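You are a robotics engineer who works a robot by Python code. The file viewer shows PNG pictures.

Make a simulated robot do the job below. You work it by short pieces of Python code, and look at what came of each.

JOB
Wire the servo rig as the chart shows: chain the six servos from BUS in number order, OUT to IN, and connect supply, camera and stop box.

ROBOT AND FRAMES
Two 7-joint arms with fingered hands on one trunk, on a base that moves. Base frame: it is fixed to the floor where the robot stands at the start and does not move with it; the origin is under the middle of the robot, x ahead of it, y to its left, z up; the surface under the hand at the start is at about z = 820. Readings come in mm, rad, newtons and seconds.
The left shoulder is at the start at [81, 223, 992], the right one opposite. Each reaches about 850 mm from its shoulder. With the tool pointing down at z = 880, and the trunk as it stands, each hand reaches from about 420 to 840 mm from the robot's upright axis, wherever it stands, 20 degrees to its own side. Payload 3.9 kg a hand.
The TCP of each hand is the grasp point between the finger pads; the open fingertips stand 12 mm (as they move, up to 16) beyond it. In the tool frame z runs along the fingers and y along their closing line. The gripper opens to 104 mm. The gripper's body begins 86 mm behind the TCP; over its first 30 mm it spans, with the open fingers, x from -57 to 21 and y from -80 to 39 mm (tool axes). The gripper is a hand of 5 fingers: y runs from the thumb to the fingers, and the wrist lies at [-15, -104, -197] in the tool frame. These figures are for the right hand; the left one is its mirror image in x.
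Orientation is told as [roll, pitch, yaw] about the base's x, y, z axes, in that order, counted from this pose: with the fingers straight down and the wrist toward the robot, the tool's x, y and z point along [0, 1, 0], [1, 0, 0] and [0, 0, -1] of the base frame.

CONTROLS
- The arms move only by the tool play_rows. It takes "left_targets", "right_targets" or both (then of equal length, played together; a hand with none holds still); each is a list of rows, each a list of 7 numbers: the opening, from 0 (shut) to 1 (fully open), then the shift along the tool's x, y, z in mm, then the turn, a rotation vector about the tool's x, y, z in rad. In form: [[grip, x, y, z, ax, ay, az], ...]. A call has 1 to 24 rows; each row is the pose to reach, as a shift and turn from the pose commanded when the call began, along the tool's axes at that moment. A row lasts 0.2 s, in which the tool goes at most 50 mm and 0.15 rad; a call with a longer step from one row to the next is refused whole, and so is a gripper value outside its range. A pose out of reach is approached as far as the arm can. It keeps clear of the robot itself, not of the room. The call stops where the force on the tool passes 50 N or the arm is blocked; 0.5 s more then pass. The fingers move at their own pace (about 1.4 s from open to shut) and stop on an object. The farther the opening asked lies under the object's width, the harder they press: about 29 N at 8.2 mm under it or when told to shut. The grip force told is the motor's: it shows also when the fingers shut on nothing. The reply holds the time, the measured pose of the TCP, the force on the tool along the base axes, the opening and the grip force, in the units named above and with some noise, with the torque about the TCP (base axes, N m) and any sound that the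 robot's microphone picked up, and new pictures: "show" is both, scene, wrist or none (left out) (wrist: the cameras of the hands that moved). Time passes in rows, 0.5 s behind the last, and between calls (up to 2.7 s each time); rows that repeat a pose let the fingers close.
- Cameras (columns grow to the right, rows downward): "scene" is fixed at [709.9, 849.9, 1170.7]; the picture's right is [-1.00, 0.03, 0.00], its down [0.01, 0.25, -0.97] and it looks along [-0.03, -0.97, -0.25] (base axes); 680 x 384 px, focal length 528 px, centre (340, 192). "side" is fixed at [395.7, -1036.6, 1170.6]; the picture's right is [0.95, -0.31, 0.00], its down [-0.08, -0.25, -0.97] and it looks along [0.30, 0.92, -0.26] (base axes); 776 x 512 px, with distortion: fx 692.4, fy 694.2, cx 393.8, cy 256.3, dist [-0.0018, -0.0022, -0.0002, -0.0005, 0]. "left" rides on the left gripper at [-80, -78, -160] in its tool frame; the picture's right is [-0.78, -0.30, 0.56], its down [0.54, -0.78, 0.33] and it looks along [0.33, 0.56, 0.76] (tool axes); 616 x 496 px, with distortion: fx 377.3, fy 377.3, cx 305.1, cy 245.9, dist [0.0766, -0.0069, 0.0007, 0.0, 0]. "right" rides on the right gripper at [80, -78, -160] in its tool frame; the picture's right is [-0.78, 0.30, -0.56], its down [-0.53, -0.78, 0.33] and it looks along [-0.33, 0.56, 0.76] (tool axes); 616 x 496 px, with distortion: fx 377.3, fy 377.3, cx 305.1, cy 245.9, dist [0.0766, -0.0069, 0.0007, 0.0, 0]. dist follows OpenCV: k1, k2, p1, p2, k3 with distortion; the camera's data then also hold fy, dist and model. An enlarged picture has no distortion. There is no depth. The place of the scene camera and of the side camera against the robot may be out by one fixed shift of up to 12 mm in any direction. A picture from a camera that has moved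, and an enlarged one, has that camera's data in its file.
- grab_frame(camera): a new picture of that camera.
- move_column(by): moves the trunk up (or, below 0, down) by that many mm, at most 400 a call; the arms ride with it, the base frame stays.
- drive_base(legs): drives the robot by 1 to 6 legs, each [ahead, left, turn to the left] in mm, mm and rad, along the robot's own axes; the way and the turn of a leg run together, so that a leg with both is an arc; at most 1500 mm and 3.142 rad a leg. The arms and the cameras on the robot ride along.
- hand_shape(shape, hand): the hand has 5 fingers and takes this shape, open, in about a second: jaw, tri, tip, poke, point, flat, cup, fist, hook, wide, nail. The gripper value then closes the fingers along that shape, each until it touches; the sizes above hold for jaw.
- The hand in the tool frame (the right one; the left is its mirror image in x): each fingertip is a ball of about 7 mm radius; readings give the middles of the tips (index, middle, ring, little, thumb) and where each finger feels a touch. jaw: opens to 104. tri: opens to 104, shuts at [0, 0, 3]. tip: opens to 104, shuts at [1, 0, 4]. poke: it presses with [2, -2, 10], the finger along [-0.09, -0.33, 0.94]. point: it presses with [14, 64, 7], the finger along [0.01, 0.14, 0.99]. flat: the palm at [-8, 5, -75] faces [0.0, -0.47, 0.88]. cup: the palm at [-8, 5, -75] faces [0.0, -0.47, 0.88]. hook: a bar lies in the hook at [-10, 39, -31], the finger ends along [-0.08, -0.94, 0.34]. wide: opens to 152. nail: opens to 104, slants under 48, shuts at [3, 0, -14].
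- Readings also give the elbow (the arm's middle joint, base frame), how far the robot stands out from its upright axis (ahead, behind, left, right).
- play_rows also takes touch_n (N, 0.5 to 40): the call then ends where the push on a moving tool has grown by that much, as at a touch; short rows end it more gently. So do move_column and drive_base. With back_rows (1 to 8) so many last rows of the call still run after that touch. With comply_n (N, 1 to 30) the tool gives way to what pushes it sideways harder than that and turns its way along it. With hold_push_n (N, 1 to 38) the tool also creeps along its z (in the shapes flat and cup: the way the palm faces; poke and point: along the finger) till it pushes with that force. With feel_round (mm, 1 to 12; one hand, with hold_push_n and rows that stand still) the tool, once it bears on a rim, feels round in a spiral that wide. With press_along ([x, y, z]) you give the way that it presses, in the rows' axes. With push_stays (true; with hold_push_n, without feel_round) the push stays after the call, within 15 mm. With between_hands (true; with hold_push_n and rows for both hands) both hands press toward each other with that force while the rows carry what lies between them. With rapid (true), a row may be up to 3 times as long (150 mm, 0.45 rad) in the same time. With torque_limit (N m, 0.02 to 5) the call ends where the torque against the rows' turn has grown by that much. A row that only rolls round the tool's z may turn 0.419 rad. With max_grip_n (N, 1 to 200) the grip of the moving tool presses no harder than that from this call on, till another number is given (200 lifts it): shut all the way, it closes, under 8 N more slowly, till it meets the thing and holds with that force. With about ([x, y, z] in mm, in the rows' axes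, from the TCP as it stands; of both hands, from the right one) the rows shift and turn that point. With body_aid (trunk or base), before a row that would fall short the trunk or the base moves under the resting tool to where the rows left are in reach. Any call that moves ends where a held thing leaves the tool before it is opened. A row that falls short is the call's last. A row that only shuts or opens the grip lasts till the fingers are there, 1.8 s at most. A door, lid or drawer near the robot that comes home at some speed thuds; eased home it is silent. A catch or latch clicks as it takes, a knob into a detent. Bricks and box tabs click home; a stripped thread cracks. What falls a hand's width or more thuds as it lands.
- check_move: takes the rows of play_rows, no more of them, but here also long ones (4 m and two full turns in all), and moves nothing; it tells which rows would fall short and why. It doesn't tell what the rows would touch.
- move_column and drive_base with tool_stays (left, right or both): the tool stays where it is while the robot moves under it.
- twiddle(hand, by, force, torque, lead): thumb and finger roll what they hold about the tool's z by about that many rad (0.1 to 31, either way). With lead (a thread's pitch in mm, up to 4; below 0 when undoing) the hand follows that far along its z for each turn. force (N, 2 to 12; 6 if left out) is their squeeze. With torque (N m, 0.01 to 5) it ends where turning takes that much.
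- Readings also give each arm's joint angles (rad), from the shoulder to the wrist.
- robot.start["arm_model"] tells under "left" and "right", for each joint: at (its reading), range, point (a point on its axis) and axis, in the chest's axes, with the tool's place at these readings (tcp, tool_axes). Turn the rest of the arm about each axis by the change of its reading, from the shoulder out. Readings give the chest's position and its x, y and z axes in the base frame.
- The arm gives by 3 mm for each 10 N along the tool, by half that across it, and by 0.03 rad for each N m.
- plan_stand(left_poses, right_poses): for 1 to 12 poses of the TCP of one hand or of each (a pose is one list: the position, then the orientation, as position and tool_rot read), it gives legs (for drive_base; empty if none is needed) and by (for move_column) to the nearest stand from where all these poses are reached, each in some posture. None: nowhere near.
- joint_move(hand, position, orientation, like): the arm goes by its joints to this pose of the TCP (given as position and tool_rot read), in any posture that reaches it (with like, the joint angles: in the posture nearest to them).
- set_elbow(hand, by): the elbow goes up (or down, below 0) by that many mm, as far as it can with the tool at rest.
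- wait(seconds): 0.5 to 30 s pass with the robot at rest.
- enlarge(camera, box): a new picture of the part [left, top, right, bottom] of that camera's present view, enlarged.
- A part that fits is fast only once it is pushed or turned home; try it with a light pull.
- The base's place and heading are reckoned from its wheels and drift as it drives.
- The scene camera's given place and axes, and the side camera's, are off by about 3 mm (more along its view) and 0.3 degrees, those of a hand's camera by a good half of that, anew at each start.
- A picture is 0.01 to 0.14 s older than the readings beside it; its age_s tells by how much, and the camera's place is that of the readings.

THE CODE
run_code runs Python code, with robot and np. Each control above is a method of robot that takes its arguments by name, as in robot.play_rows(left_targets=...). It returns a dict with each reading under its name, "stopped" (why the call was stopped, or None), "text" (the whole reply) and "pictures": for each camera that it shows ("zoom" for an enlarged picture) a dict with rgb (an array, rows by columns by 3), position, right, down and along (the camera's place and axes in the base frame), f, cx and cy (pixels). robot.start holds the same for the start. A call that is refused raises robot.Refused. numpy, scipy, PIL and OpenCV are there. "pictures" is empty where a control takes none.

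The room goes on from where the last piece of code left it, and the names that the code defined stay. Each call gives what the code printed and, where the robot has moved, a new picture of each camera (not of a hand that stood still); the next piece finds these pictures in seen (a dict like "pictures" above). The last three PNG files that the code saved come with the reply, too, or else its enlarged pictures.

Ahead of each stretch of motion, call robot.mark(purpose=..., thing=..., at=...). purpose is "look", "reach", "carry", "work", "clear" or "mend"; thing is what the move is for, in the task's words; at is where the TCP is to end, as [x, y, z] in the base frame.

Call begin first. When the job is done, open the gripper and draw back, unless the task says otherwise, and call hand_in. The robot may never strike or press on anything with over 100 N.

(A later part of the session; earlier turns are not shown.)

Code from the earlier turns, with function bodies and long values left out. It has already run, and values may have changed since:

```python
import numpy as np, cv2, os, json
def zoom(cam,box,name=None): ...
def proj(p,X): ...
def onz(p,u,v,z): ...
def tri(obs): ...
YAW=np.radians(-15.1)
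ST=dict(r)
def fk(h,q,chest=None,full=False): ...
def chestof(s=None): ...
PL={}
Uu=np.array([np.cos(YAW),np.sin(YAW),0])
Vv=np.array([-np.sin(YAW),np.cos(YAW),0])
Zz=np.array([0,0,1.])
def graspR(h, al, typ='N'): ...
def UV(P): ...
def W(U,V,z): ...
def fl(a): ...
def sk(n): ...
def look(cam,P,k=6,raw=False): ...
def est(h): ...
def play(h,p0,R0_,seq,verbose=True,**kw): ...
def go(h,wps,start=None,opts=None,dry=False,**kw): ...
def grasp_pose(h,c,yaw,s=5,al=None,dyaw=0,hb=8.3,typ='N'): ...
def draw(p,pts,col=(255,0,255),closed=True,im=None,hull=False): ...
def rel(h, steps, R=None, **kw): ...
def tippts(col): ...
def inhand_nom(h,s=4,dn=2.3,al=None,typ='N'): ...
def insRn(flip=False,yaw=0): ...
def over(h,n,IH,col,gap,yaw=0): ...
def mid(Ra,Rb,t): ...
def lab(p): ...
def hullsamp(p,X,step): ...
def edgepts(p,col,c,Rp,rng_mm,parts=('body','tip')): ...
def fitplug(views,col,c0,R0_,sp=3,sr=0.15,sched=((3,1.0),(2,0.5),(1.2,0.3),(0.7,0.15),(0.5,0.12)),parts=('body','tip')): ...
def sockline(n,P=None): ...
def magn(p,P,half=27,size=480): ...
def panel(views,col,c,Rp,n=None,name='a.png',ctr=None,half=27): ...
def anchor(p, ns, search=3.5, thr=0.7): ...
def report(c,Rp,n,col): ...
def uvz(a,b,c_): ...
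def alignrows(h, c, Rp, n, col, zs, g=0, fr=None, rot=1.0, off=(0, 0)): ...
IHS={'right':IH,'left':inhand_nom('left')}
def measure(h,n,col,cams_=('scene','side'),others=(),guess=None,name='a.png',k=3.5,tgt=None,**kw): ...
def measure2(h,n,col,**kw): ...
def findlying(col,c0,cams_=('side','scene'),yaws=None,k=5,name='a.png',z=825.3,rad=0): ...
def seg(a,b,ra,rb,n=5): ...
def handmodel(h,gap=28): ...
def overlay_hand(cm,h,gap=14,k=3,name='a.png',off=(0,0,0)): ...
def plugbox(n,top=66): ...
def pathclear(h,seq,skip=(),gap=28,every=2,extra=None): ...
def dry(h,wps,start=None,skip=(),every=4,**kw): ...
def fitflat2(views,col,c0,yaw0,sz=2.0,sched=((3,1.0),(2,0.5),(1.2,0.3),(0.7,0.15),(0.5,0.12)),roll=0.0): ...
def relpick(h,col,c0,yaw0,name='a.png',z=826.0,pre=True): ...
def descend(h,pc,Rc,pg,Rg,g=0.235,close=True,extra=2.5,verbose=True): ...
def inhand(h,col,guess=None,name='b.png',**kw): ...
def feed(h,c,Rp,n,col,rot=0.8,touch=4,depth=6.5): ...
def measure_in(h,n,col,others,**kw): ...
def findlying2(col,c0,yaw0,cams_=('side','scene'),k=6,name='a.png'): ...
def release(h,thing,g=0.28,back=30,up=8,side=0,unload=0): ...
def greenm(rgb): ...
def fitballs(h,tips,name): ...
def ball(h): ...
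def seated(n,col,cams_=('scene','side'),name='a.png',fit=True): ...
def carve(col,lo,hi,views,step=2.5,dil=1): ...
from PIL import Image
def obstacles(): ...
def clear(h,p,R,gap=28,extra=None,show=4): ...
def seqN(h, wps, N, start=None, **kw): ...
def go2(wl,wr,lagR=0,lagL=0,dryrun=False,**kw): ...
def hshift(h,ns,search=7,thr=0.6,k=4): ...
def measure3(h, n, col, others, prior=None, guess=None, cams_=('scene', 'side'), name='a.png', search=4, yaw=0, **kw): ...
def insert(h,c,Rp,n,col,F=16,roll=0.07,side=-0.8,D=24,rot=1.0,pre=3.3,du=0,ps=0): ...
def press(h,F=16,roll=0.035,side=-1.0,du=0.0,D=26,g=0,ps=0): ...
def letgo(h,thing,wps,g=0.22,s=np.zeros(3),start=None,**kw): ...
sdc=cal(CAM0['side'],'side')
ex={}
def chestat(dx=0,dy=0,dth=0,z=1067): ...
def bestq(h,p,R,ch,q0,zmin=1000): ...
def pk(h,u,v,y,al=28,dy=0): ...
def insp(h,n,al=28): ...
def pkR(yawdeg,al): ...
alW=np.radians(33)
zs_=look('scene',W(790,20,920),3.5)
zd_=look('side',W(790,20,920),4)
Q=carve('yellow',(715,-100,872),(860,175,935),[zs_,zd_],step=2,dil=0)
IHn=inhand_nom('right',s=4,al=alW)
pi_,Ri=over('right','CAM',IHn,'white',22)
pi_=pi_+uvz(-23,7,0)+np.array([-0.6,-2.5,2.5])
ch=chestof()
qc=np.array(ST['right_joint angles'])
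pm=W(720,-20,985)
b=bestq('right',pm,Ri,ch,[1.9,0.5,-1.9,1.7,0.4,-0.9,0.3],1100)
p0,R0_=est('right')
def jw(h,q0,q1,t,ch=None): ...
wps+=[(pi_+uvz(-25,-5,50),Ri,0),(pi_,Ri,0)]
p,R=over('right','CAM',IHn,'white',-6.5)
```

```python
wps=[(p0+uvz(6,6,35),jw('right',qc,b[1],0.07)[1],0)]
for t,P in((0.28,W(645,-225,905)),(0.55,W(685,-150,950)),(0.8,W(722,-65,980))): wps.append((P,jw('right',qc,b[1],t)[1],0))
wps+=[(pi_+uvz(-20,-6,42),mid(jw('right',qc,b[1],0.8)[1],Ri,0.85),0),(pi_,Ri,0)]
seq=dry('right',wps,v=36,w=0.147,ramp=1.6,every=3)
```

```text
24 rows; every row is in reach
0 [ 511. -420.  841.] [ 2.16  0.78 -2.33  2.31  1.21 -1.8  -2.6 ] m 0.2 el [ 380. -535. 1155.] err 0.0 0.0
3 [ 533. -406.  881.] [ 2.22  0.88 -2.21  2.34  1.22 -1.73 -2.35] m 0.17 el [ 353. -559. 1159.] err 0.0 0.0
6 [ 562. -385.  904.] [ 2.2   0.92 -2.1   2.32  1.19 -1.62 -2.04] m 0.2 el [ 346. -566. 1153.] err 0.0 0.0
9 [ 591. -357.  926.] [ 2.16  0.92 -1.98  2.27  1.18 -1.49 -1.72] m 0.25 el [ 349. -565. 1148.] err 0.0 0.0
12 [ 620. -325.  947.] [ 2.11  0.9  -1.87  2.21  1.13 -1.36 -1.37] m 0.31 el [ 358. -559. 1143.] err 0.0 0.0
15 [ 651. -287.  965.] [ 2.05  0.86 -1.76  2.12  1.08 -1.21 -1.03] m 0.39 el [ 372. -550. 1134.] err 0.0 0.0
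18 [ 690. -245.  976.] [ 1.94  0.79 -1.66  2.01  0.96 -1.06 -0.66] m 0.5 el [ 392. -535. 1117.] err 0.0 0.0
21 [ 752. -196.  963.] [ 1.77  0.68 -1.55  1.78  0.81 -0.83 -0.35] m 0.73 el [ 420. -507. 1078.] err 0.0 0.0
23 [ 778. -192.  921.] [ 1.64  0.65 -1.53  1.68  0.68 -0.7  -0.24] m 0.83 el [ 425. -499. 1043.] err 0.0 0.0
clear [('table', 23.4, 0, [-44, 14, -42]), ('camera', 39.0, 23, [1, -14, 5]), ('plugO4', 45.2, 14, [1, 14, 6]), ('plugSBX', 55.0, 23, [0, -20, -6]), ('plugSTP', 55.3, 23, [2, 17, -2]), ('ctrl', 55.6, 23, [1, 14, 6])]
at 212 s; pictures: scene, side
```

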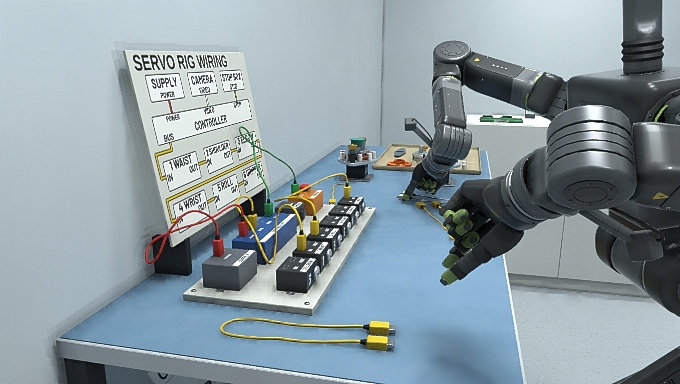

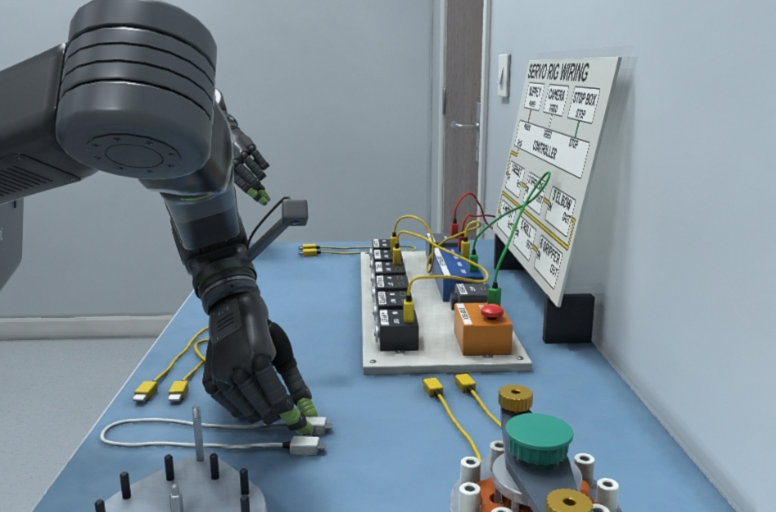

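```python
robot.mark(purpose='carry',thing='white plug to CAMERA VIDEO',at=fl(pi_))
r=go('right',wps,v=36,w=0.147,ramp=1.6)
IHS['right']=inhand('right','white')
c,Rp,ih,va=measure3('right','CAM','white',['I6','O6'],prior=[0.5,2.5,-2.5],search=5)
```

```text
t 217.6 pos [778.2, -192.4, 920.9] rot [-1.0, -0.002, 1.308] F [-1.3, 0.4, 0.0] T [0.0, 0.01, -0.05] w 9.4 gf 13.4
  q [1.6, 0.661, -1.494, 1.695, 0.656, -0.707, -0.25] elbow [425.0, -502.4, 1039.5] tips [2.8, 12.8, 3.7] [-2.0, -10.7, 1.7]
  > right_touch: [[1.5, 8.9, 4.6], -, -, -, [-0.7, -6.8, 3.2]]
  > right joints allow a turn about the tool's z of: [3.142, -3.491]
in hand [ 1.58 -0.04 10.18] rot vs 40deg grasp [  3.25   2.57 -13.05] (0.04, [108])
anchor ([0.3, -0.1, 1.1], {'CAM': 0.88}) shift [ 0.85  2.35 -1.43] fit (0.16, [110, 74, 115]) moved [ 2.7   0.09 -0.4 ]
tip - socket (u,v,z) [-18.85   1.76  23.53] tilt about (u,v,z) deg [-13.07  -1.62   7.71]
in hand [ 0.52  0.74 12.58] [  1.67   5.68 -15.12]
at 218 s; pictures: scene, right, side, b.png, a.png
```

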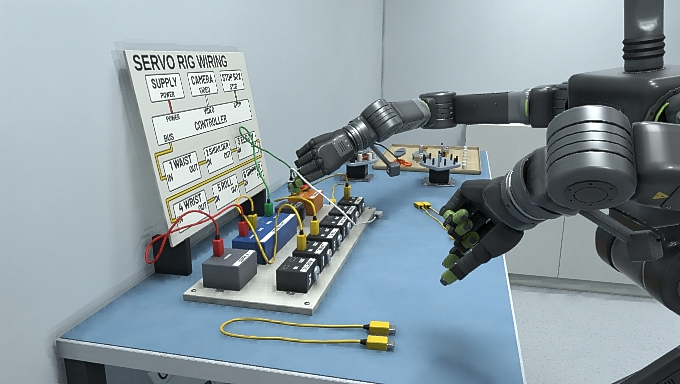

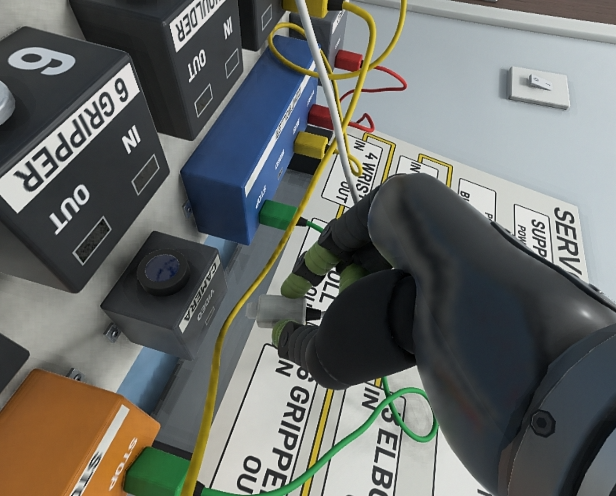

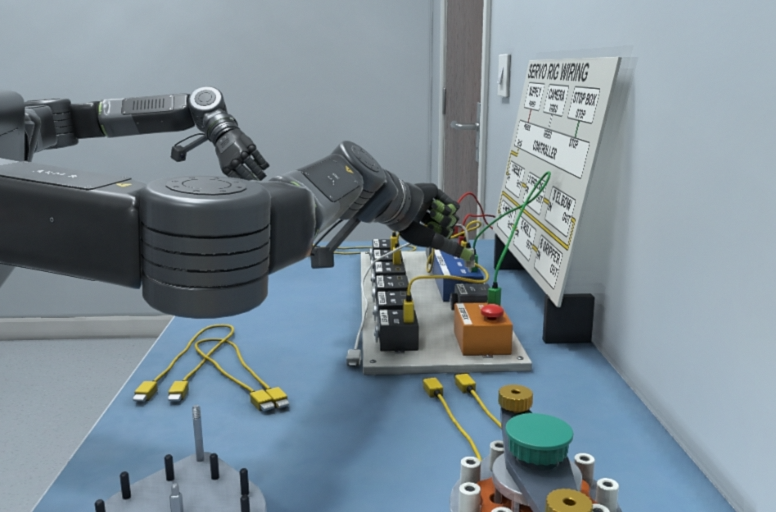

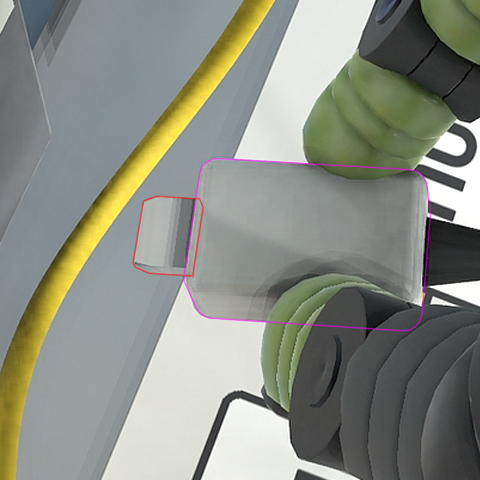

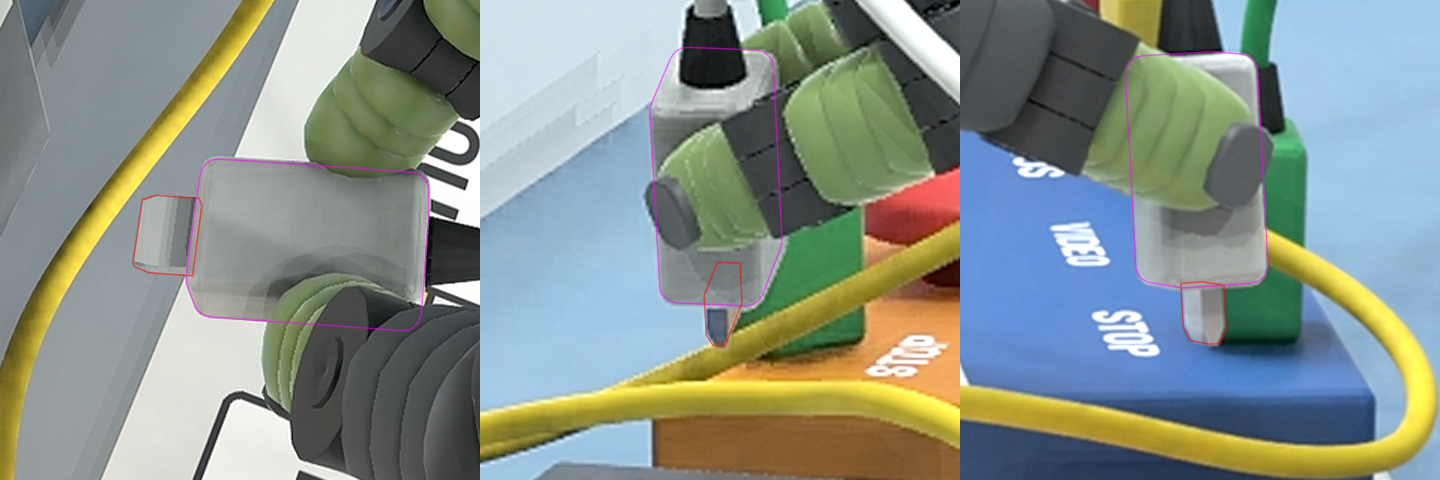

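```python
cW,RpW,ihW=c,Rp,ih
a=zoom('side',[230,230,430,425]);b=zoom('scene',[280,150,440,240])
c0=onz(sdc,353,357,824);print(UV(c0))
PL['W2']=findlying2('white',c0,YAW+np.radians(-95),name='a.png')
Image.fromarray(a['rgb']).save('b.png');Image.fromarray(b['rgb']).save('c.png')
```

```text
[ 650.3 -106.2  824. ]
plug [ 600.43 -274.19  823.98] UV [ 651.1 -108.3  824. ] yaw -110.8 rel rig -95.7 (0.15, [128, 85])
at 218 s; pictures: a.png, b.png, c.png
```

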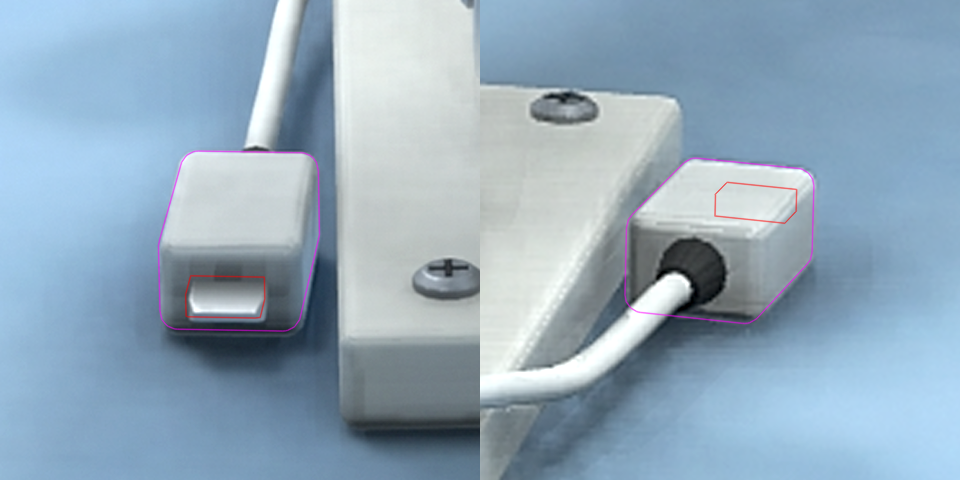

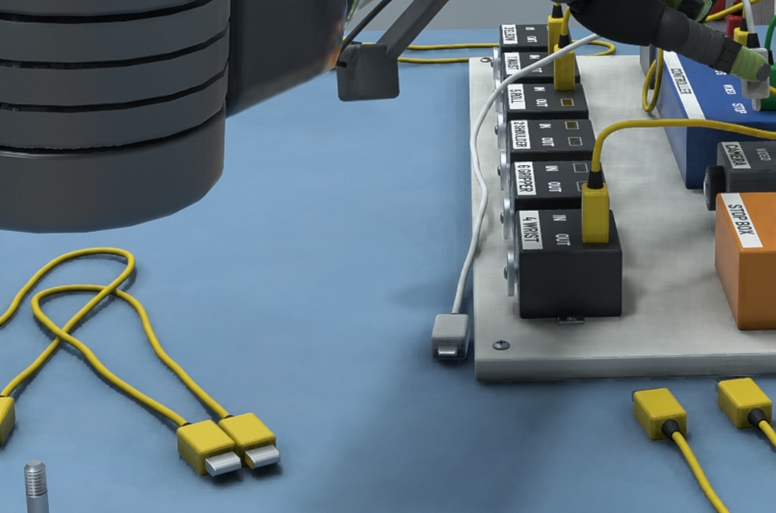

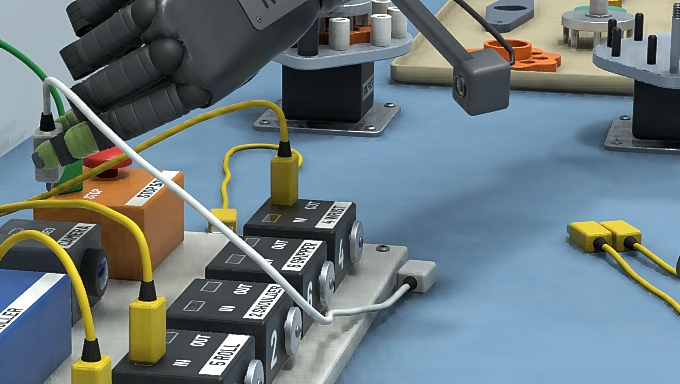

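```python
IHS['right']=ihW
st=alignrows('right',cW,RpW,'CAM','white',[20,14,7.5,2.6],fr=[0.3,0.65,0.9],off=(-20,5),rot=0.9)
g_,d0,rv0=st[-1]
for f,dz in((0.2,-0.7),(0.5,-0.8),(0.8,-0.8),(1.0,-0.8)): st.append((0,d0+uvz(20*f,-5*f,dz),rv0))
r=rel('right',st,touch_n=4)
IHS['right']=inhand('right','white')
c,Rp,ih,va=measure3('right','CAM','white',['I6','O6'],search=5)
```

```text
t 220.5 pos [796.4, -202.3, 900.9] rot [-0.959, -0.204, 1.186] F [0.5, 0.3, -0.2] T [0.02, 0.03, 0.02] w 9.7 gf 13.4
  q [1.454, 0.661, -1.384, 1.658, 0.415, -0.654, 0.019] elbow [416.4, -502.2, 997.4] tips [2.3, 11.8, 4.4] [-1.8, -11.6, 3.3]
  > right_touch: [[1.8, 7.5, 4.3], -, -, -, [-0.6, -6.9, 3.1]]
  > right joints allow a turn about the tool's z of: [2.793, -3.491]
in hand [ 1.49 -0.04 11.41] rot vs 40deg grasp [  2.35   3.74 -10.84] (0.05, [118])
anchor ('other picture', ([-0.7, -0.4, -1.8], {'I6': 0.69})) shift [ 0.15  1.95 -3.23] fit (0.14, [119, 80, 96]) moved [ 1.64  0.02 -0.23]
tip - socket (u,v,z) [-0.67  1.97  2.16] tilt about (u,v,z) deg [ 1.22  0.28 -2.72]
in hand [ 0.91  0.54 12.86] [  3.03   5.84 -10.91]
at 221 s; pictures: scene, right, side, b.png, a.png
```

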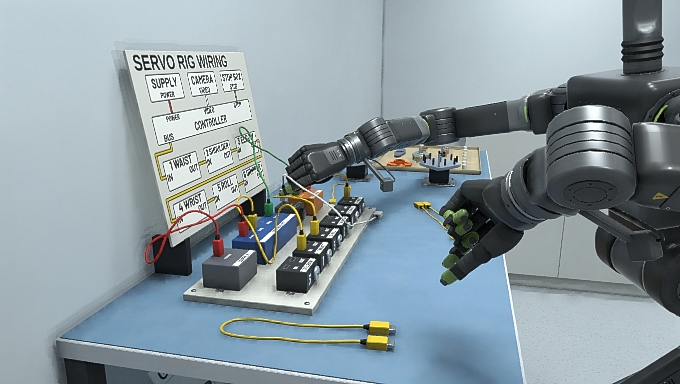

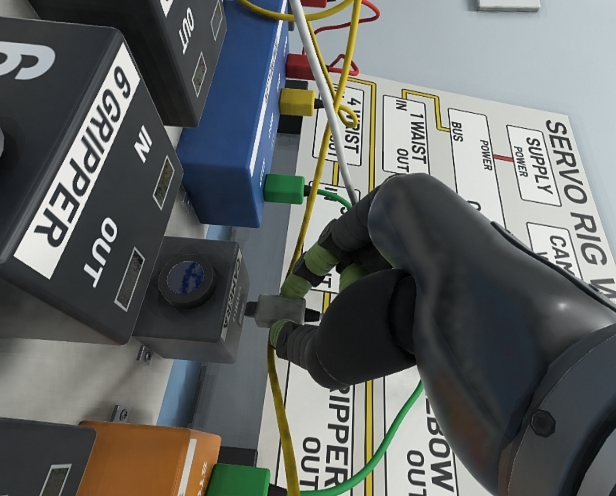

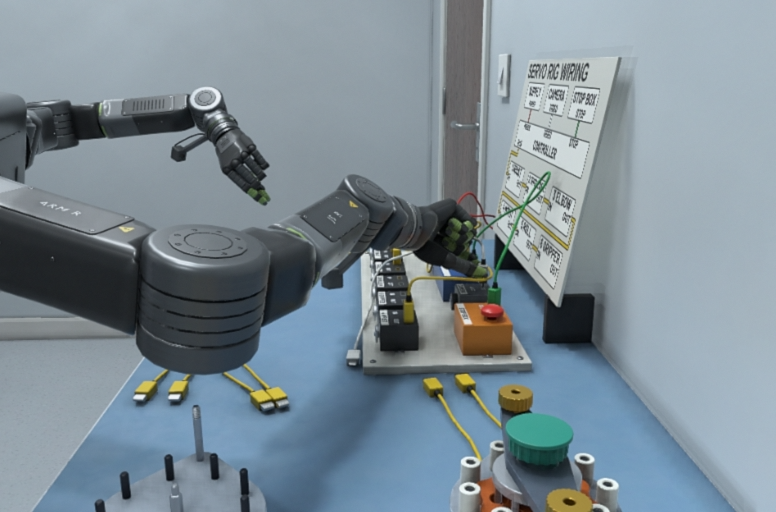

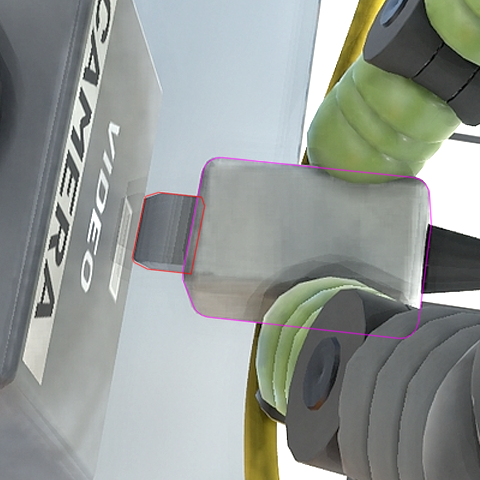

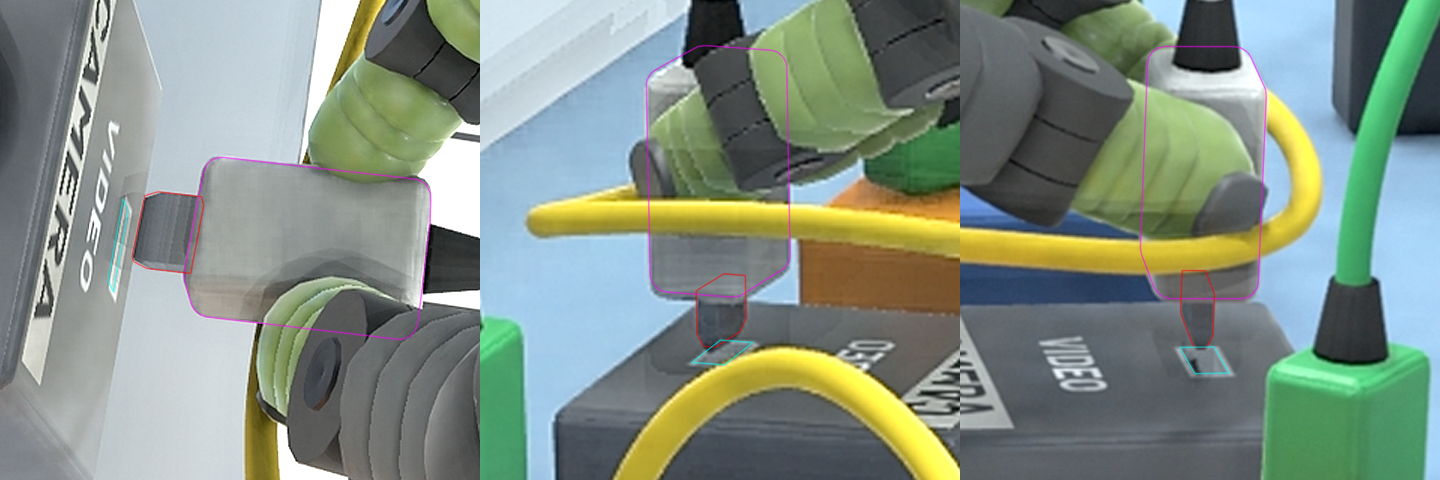

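```python
IHS['right']=ih
r=rel('right',alignrows('right',c,Rp,'CAM','white',[2.0,1.5],fr=[0.8],rot=0.6))
c,Rp,ih,va=measure3('right','CAM','white',['I6','O6'],search=4)
```

```text
t 222.0 pos [796.8, -205.0, 899.3] rot [-0.963, -0.194, 1.214] F [-0.7, 0.1, 0.0] T [-0.04, -0.02, -0.01] w 9.7 gf 13.4
  q [1.471, 0.675, -1.403, 1.651, 0.457, -0.62, -0.019] elbow [414.6, -505.3, 999.5] tips [2.3, 11.8, 4.4] [-1.2, -13.2, 2.6]
  > right_touch: [[1.6, 7.5, 3.6], -, -, -, [0.2, -7.1, 3.5]]
  > right joints allow a turn about the tool's z of: [2.793, -3.491]
anchor ('other picture', ([0.3, 0.4, 1.0], {'I6': 0.89})) shift [ 0.45  2.35 -2.23] fit (0.12, [116, 81, 99]) moved [-0.87 -0.07  0.02]
tip - socket (u,v,z) [ 0.43 -0.28  1.75] tilt about (u,v,z) deg [1.13 0.55 0.08]
in hand [ 1.29  0.19 12.15] [  1.75   6.21 -11.2 ]
at 222 s; pictures: scene, right, side, a.png
```

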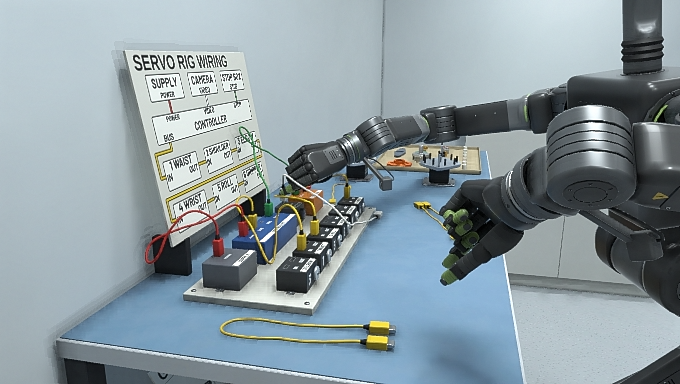

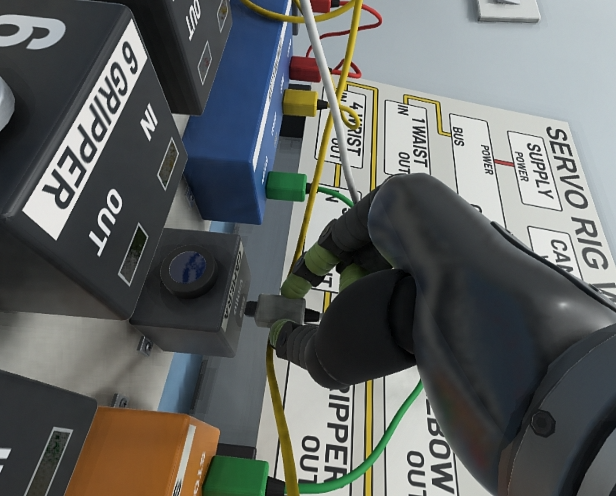

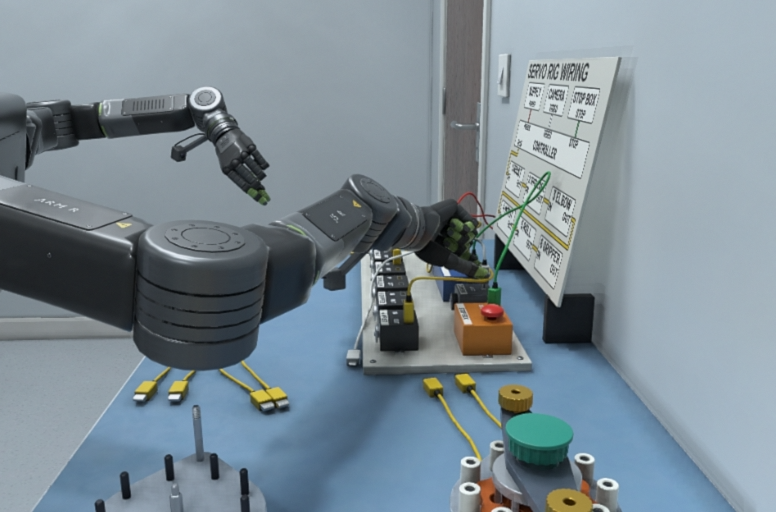

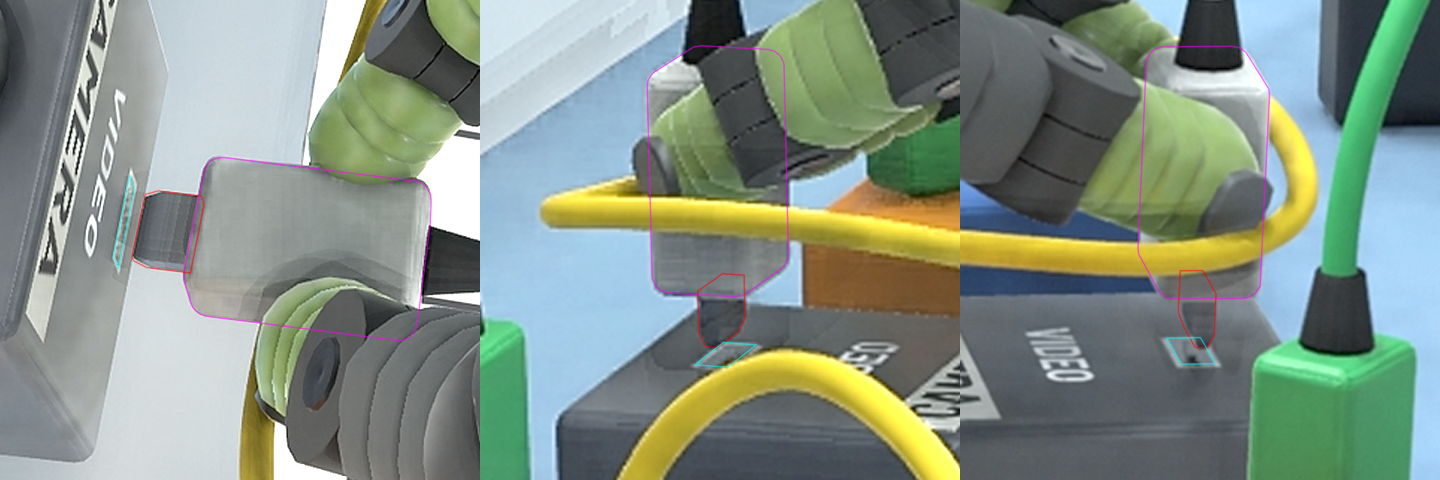

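```python
IHS['right']=ih
r=insert('right',c,Rp,'CAM','white',F=13,roll=0.02,side=-1.0,rot=0,pre=2.5,D=20)
seated('CAM','white',cams_=('scene','side','right'),fit=False)
```

```text
t 225.3 pos [796.0, -206.2, 882.4] rot [-0.969, -0.216, 1.21] F [0.5, 1.4, 8.6] T [-0.01, 0.07, 0.01] w 6.2 gf 28.8
  q [1.401, 0.67, -1.374, 1.637, 0.372, -0.586, 0.017] elbow [411.1, -507.7, 982.5] tips [5.9, -19.3, -12.0] [-7.2, 11.7, -7.8]
  > right_touch: [[9.1, -20.5, -5.0], -, -, -, [-2.0, 7.5, -6.0]]
  > right joints allow a turn about the tool's z of: [2.443, -3.665]
at 225 s; pictures: scene, right, side, a.png
```

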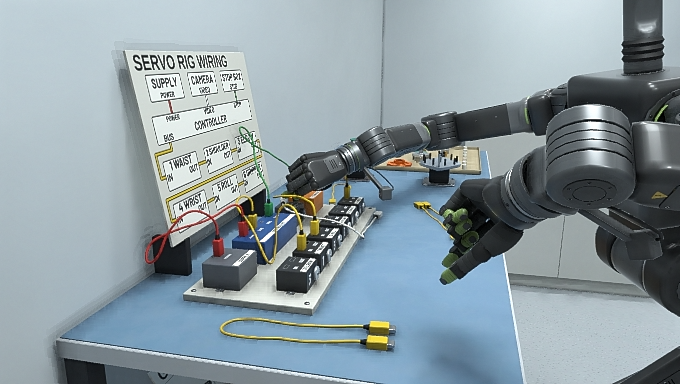

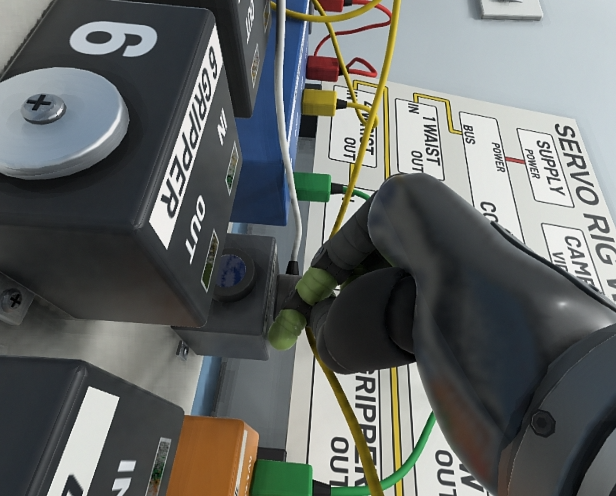

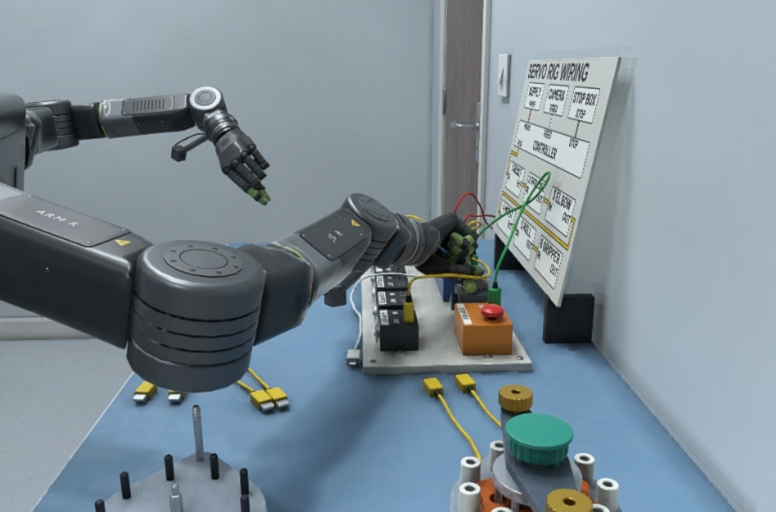

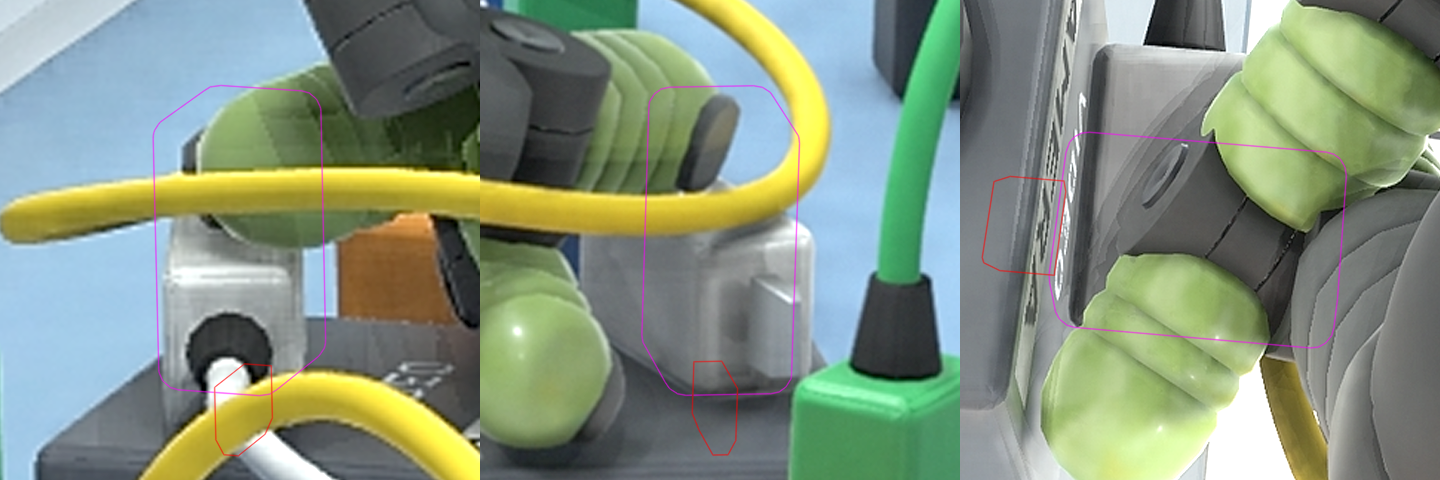

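```python
p,R=est('right')
robot.mark(purpose='mend',thing='let go of the toppled white plug',at=fl(p+uvz(-40,0,52)))
r=rel('right',[(0,uvz(-3,0,3)),(0,uvz(-7,0,6.5)),(0,uvz(-12,0,12)),(0.12,uvz(-18,0,20)),(0.25,uvz(-26,0,32),uvz(-0.05,0,0)),(0.27,uvz(-36,0,46),uvz(-0.12,0,0)),(0.27,uvz(-40,0,52),uvz(-0.15,0,0))],R=R)
a=look('scene',W(760,10,870),4);b=look('side',W(740,10,870),4)
Image.fromarray(a['rgb']).save('a.png');Image.fromarray(b['rgb']).save('b.png')
```

```text
STOPPED: stopped in row 1 (right hand): the held thing left the tool; the commanded pose is now the measured one
t 226.1 pos [797.4, -205.8, 885.7] rot [-0.973, -0.217, 1.209] F [0.2, -0.4, 3.6] T [0.05, -0.02, 0.03] w 6.5 gf 28.9
  q [1.405, 0.67, -1.37, 1.639, 0.372, -0.592, 0.017] elbow [413.9, -503.9, 986.2] tips [5.9, -18.6, -9.7] [-5.5, 13.5, -7.4]
  > right_touch: [-, -, -, -, [-1.5, 9.2, -2.9]]
  > right joints allow a turn about the tool's z of: [2.443, -3.665]
  > stopped in row 1 (right hand): the held thing left the tool; the commanded pose is now the measured one
at 227 s; pictures: scene, side, a.png, b.png
```

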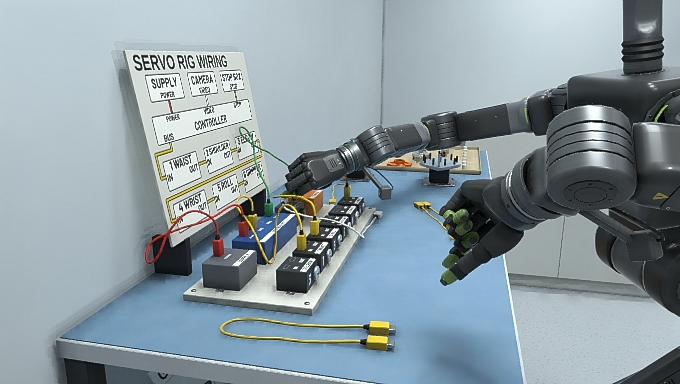

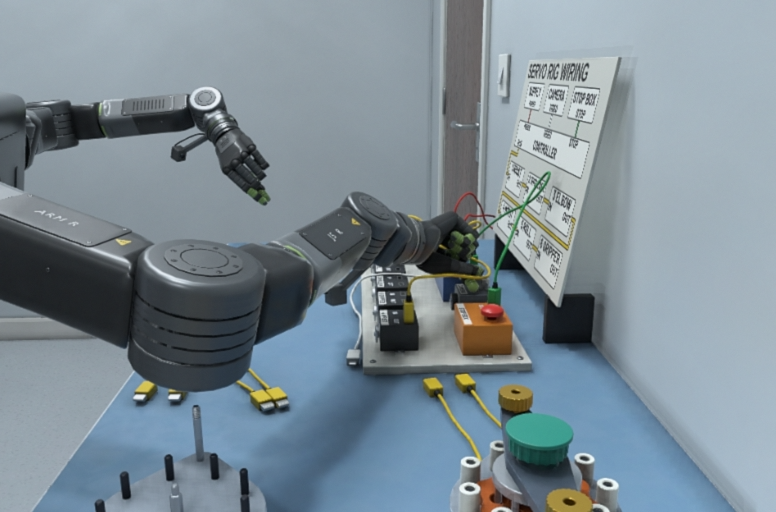

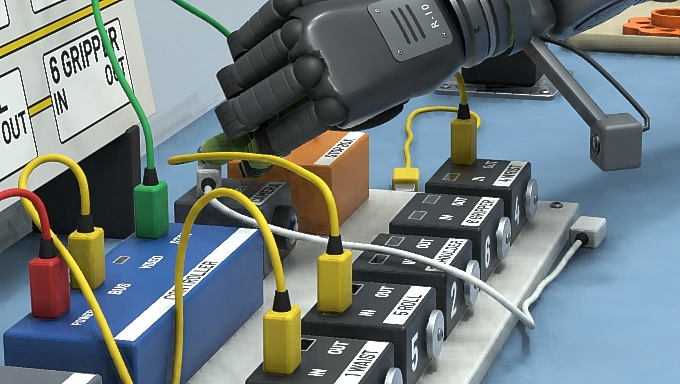

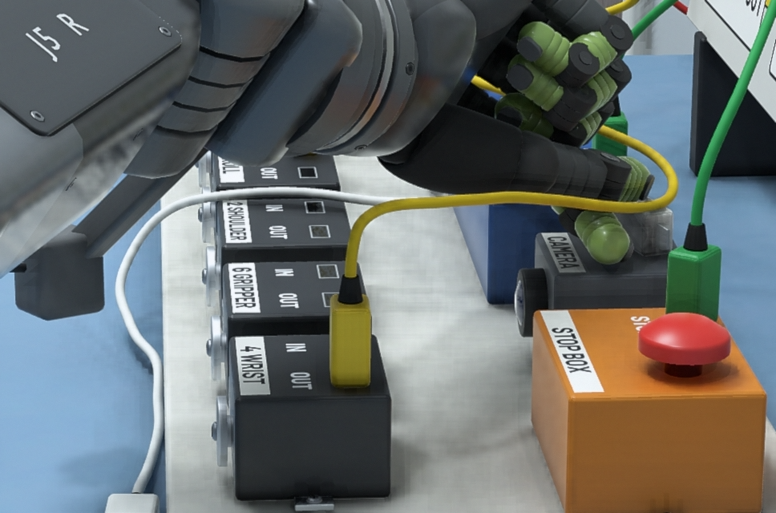

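```python
p,R=est('right')
r=rel('right',[(0,uvz(-4,0,3.5)),(0,uvz(-10,0,9)),(0.12,uvz(-17,0,17)),(0.25,uvz(-25,0,29),uvz(-0.05,0,0)),(0.27,uvz(-35,0,43),uvz(-0.12,0,0)),(0.27,uvz(-39,0,49),uvz(-0.15,0,0))],R=R)
a=look('scene',W(760,10,870),4);b=look('side',W(740,10,870),4)
Image.fromarray(a['rgb']).save('a.png');Image.fromarray(b['rgb']).save('b.png')
```

```text
t 231.6 pos [758.4, -194.9, 932.2] rot [-0.982, -0.066, 1.212] F [0.1, -0.1, 0.1] T [-0.01, 0.02, -0.02] w 29.7 gf 0.0
  q [1.564, 0.679, -1.415, 1.805, 0.546, -0.852, -0.091] elbow [418.6, -506.5, 1028.0] tips [0.5, 21.3, 4.0] [0.0, -20.6, 1.4]
  > right joints allow a turn about the tool's z of: [3.316, -3.491]
at 232 s; pictures: scene, right, side, a.png, b.png
```

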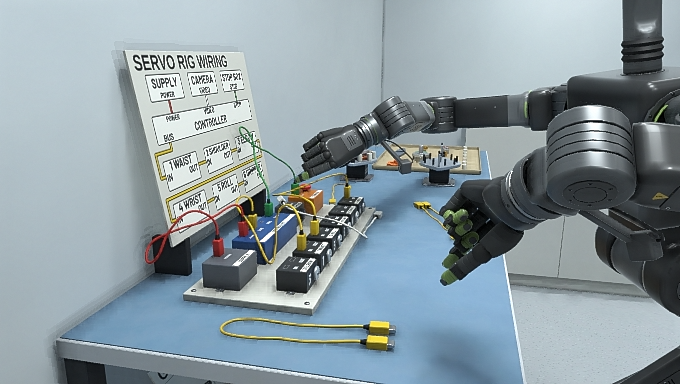

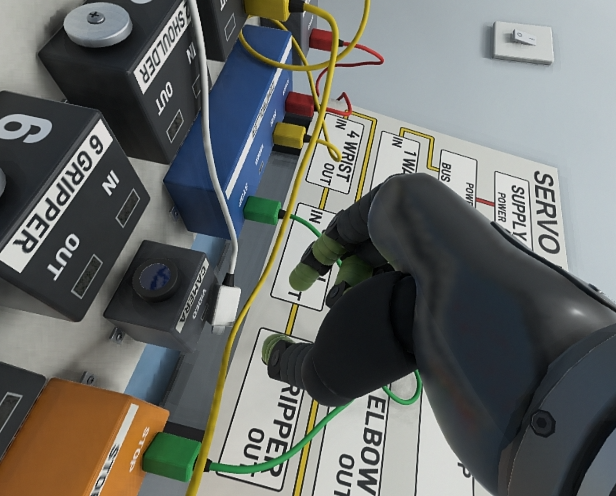

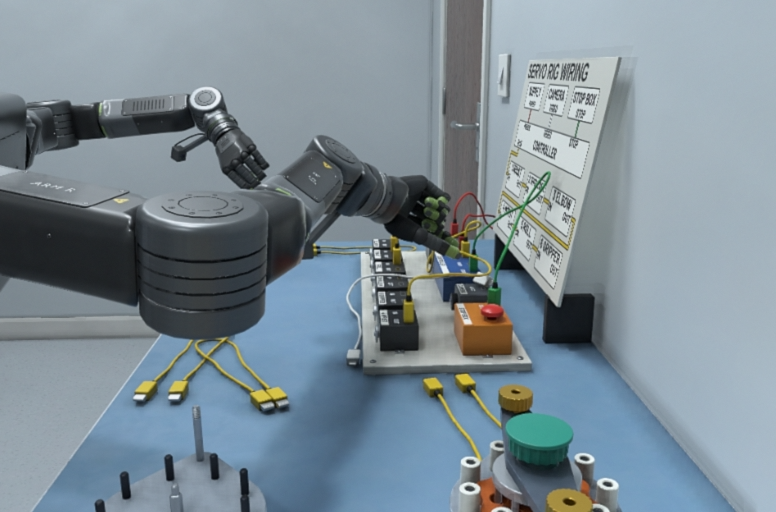

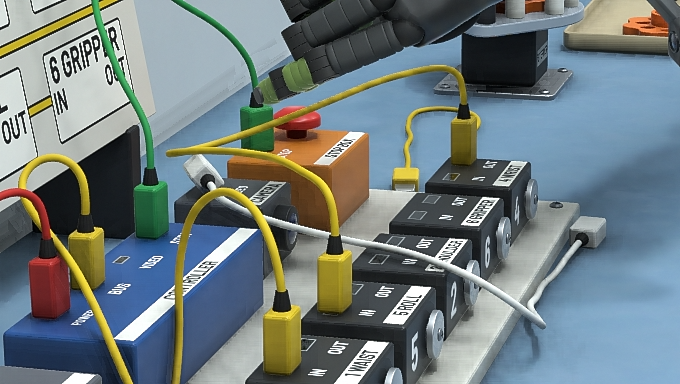

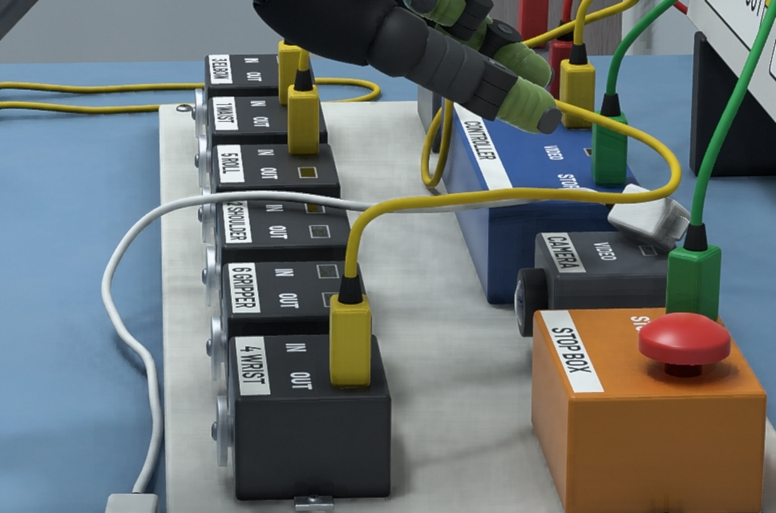

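```python
def poly(P,n=400):
    P=np.array(P,float);s=np.r_[0,np.cumsum(np.linalg.norm(np.diff(P,axis=0),axis=1))];t=np.linspace(0,s[-1],n);return np.stack([np.interp(t,s,P[:,0]),np.interp(t,s,P[:,1])],1)
pa=poly([(212,185),(235,207),(270,223),(320,235),(380,247),(430,260),(470,277),(505,300),(530,318),(543,326),(535,318),(530,308),(540,290),(560,265),(578,243)])
pb=[(520,203),(420,210),(360,206),(300,197),(250,196),(200,199),(160,213),(130,238),(112,265),(106,288),(112,315),(130,338),(148,357),(156,390),(159,425),(152,460),(138,492)]
for u,v in pb:
    out=[]
    for (x,y) in pa:
        X,e=tri([(a,x,y),(b,u,v)]);out.append((np.max(e),X))
    E_=np.array([o[0] for o in out]);loc=[i for i in range(1,len(E_)-1) if E_[i]<E_[i-1] and E_[i]<=E_[i+1] and E_[i]<2.5]
    print((u,v),[(i,UV(out[i][1]).round().tolist(),round(E_[i],1)) for i in loc])
```

```text
(520, 203) [(42, [792.0, 63.0, 873.0], np.float64(0.1))]
(420, 210) [(99, [756.0, 71.0, 868.0], np.float64(0.1))]
(360, 206) [(132, [735.0, 79.0, 868.0], np.float64(0.0))]
(300, 197) [(165, [714.0, 89.0, 868.0], np.float64(0.1))]
(250, 196) [(195, [695.0, 95.0, 867.0], np.float64(0.0))]
(200, 199) [(227, [677.0, 102.0, 864.0], np.float64(0.0))]
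(160, 213) [(256, [662.0, 106.0, 858.0], np.float64(0.1))]
(130, 238) [(283, [650.0, 102.0, 849.0], np.float64(0.1))]
(112, 265) [(301, [643.0, 95.0, 841.0], np.float64(0.1)), (323, [643.0, 92.0, 842.0], np.float64(0.0)), (349, [644.0, 71.0, 849.0], np.float64(0.0))]
(106, 288) [(309, [641.0, 85.0, 836.0], np.float64(0.0)), (313, [641.0, 84.0, 836.0], np.float64(0.1)), (368, [642.0, 44.0, 849.0], np.float64(0.0))]
(112, 315) [(310, [643.0, 70.0, 830.0], np.float64(0.1)), (312, [643.0, 70.0, 830.0], np.float64(0.1)), (370, [644.0, 28.0, 845.0], np.float64(0.0))]
(130, 338) [(302, [650.0, 54.0, 827.0], np.float64(0.1)), (321, [650.0, 52.0, 827.0], np.float64(0.1)), (353, [650.0, 28.0, 836.0], np.float64(0.0))]
(148, 357) [(294, [657.0, 41.0, 824.0], np.float64(0.1)), (330, [656.0, 35.0, 826.0], np.float64(0.3))]
(156, 390) [(295, [659.0, 24.0, 818.0], np.float64(0.1)), (330, [659.0, 18.0, 820.0], np.float64(0.0))]
(159, 425) [(300, [660.0, 8.0, 811.0], np.float64(0.1)), (324, [660.0, 5.0, 812.0], np.float64(0.1)), (347, [660.0, -13.0, 819.0], np.float64(0.0))]
(152, 460) [(309, [658.0, -5.0, 804.0], np.float64(0.1)), (313, [658.0, -5.0, 804.0], np.float64(0.0)), (369, [658.0, -46.0, 820.0], np.float64(0.0))]
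(138, 492) [(395, [653.0, -80.0, 823.0], np.float64(0.0))]
at 232 s; pictures: none, as the robot has not moved
```

```python
def insO(h,al,ps=0): return insRn(yaw=np.radians(ps))@graspR(h,np.radians(al))
Rb=insO('left',50,-8);cb=W(656,104.5,854);shL=np.array([2.5,2.5,-1.5])
pb_=cb-Rb@np.array([-0.7,0,1.0])-shL;print(clear('left',pb_+shL,Rb,24,ex,5))
p0,R0_=est('left');wl=[(W(570,220,925),mid(R0_,Rb,0.7),0.27),(pb_-Rb[:,2]*30,Rb,0.26)]
seq=dry('left',wl,v=36,w=0.13)
pr0,Rr0=est('right');wr=[(pr0+uvz(-30,-40,70),Rr0,0.27),(W(690,-230,1060),Rr0,0.27)]
seq=dry('right',wr,v=36,w=0.13)
go2(wl,wr,lagL=2,dryrun=True,v=36,w=0.13)
wup=[(W(648,97,950),insO('left',45,-10),0),(W(630,88,1060),insO('left',36,-15),0),(W(570,92,1092),insO('left',33,-28),0),(W(500,100,1075),insO('left',33,-40),0)]
wdn=[(W(500,112,1030),insO('left',35,-40),0),(W(560,190,945),insO('left',40,-40),0),(W(610,250,850),insO('left',45,-40),0),(W(615,256,838),insO('left',45,-40),0)]
seq=dry('left',wl+[(pb_,Rb,0)]+wup+wdn,v=45,w=0.13)
```

```text
[('servo5', 6.5, [-1, -19, 5]), ('servo2', 12.0, [-1, 18, 6]), ('plate', 12.2, [-1, -19, 5]), ('table', 51.5, [0, -38, -32]), ('servo6', 51.9, [11, 32, -28])]
12 rows; every row is in reach
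0 [570. 266. 927.] [ 1.38  1.52 -1.15  1.77  2.35 -1.11 -1.96] m 0.51 el [ 193.  458. 1058.] err 0.0 0.0
4 [594. 136. 926.] [ 1.44  1.27 -1.17  1.93  2.09 -0.96 -1.62] m 0.58 el [ 270.  439. 1038.] err 0.0 0.0
8 [624.   0. 903.] [ 1.5   0.9  -1.29  1.9   1.77 -0.84 -1.31] m 0.61 el [ 371.  377. 1020.] err 0.0 0.0
11 [640. -65. 880.] [ 1.5   0.71 -1.35  1.8   1.65 -0.79 -1.23] m 0.71 el [ 413.  330. 1010.] err 0.0 0.0
clear [('servo5', 28.8, 11, [-1, -21, 5]), ('servo2', 34.1, 11, [-1, -21, 5]), ('plate', 39.3, 11, [-1, -21, 5]), ('servo6', 62.7, 11, [-1, 20, 6]), ('servo1', 64.7, 9, [-1, -21, 5]), ('plugI5', 71.0, 11, [-1, -21, 5])]
11 rows; every row is in reach
0 [ 754. -199.  940.] [ 1.58  0.7  -1.41  1.82  0.57 -0.86 -0.1 ] m 0.69 el [ 417. -510. 1030.] err 0.0 0.0
4 [ 693. -267. 1016.] [ 1.73  0.97 -1.35  2.06  0.84 -0.92 -0.21] m 0.45 el [ 357. -573. 1070.] err 0.0 0.0
8 [ 624. -375. 1051.] [ 1.81  1.38 -1.29  2.21  1.22 -0.83 -0.51] m 0.31 el [ 236. -632. 1077.] err 0.0 0.0
10 [ 606. -402. 1060.] [ 1.83  1.48 -1.27  2.21  1.35 -0.82 -0.64] m 0.3 el [ 204. -639. 1076.] err 0.0 0.0
clear [('camera', 57.2, 0, [1, -21, 5]), ('plugSBX', 57.4, 0, [1, -21, 5]), ('stopbox', 62.9, 0, [1, -21, 5]), ('plugO4', 67.5, 0, [0, -46, -48]), ('plugSTP', 75.3, 0, [1, 21, 6]), ('ctrl', 75.7, 0, [1, 21, 6])]
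14 rows; hands apart 280.0
25 rows; every row is in reach
0 [571. 263. 927.] [ 1.38  1.51 -1.15  1.78  2.35 -1.11 -1.96] m 0.51 el [ 195.  458. 1058.] err 0.0 0.0
4 [601. 100. 925.] [ 1.47  1.18 -1.19  1.94  2.   -0.93 -1.52] m 0.57 el [ 297.  427. 1033.] err 0.0 0.0
8 [644. -65. 875.] [ 1.49  0.7  -1.35  1.79  1.65 -0.79 -1.24] m 0.73 el [ 413.  329. 1007.] err 0.0 0.0
12 [ 638.  -78. 1020.] [ 1.67  0.7  -1.2   1.82  1.78 -0.88 -1.3 ] m 0.69 el [ 418.  330. 1056.] err 0.0 0.0
16 [ 516.  -36. 1074.] [ 1.57  0.9  -0.93  2.    2.28 -1.11 -1.74] m 0.52 el [ 374.  377. 1042.] err 0.0 0.0
20 [591.  37. 941.] [ 1.35  0.92 -1.    1.7   2.26 -1.31 -2.14] m 0.6 el [358. 382. 997.] err 0.0 0.0
24 [660.  87. 838.] [ 1.3   0.78 -1.08  1.25  2.19 -1.47 -2.43] m 0.54 el [385. 349. 971.] err 0.0 0.0
clear [('servo2', 19.5, 9, [-1, -14, 5]), ('servo5', 19.6, 9, [-1, -14, 5]), ('plate', 21.5, 24, [-1, -14, 5]), ('table', 32.4, 24, [0, -34, -32]), ('servo1', 42.1, 24, [-1, -14, 5]), ('servo3', 42.4, 24, [-1, -14, 5])]
at 232 s; pictures: scene, side
```

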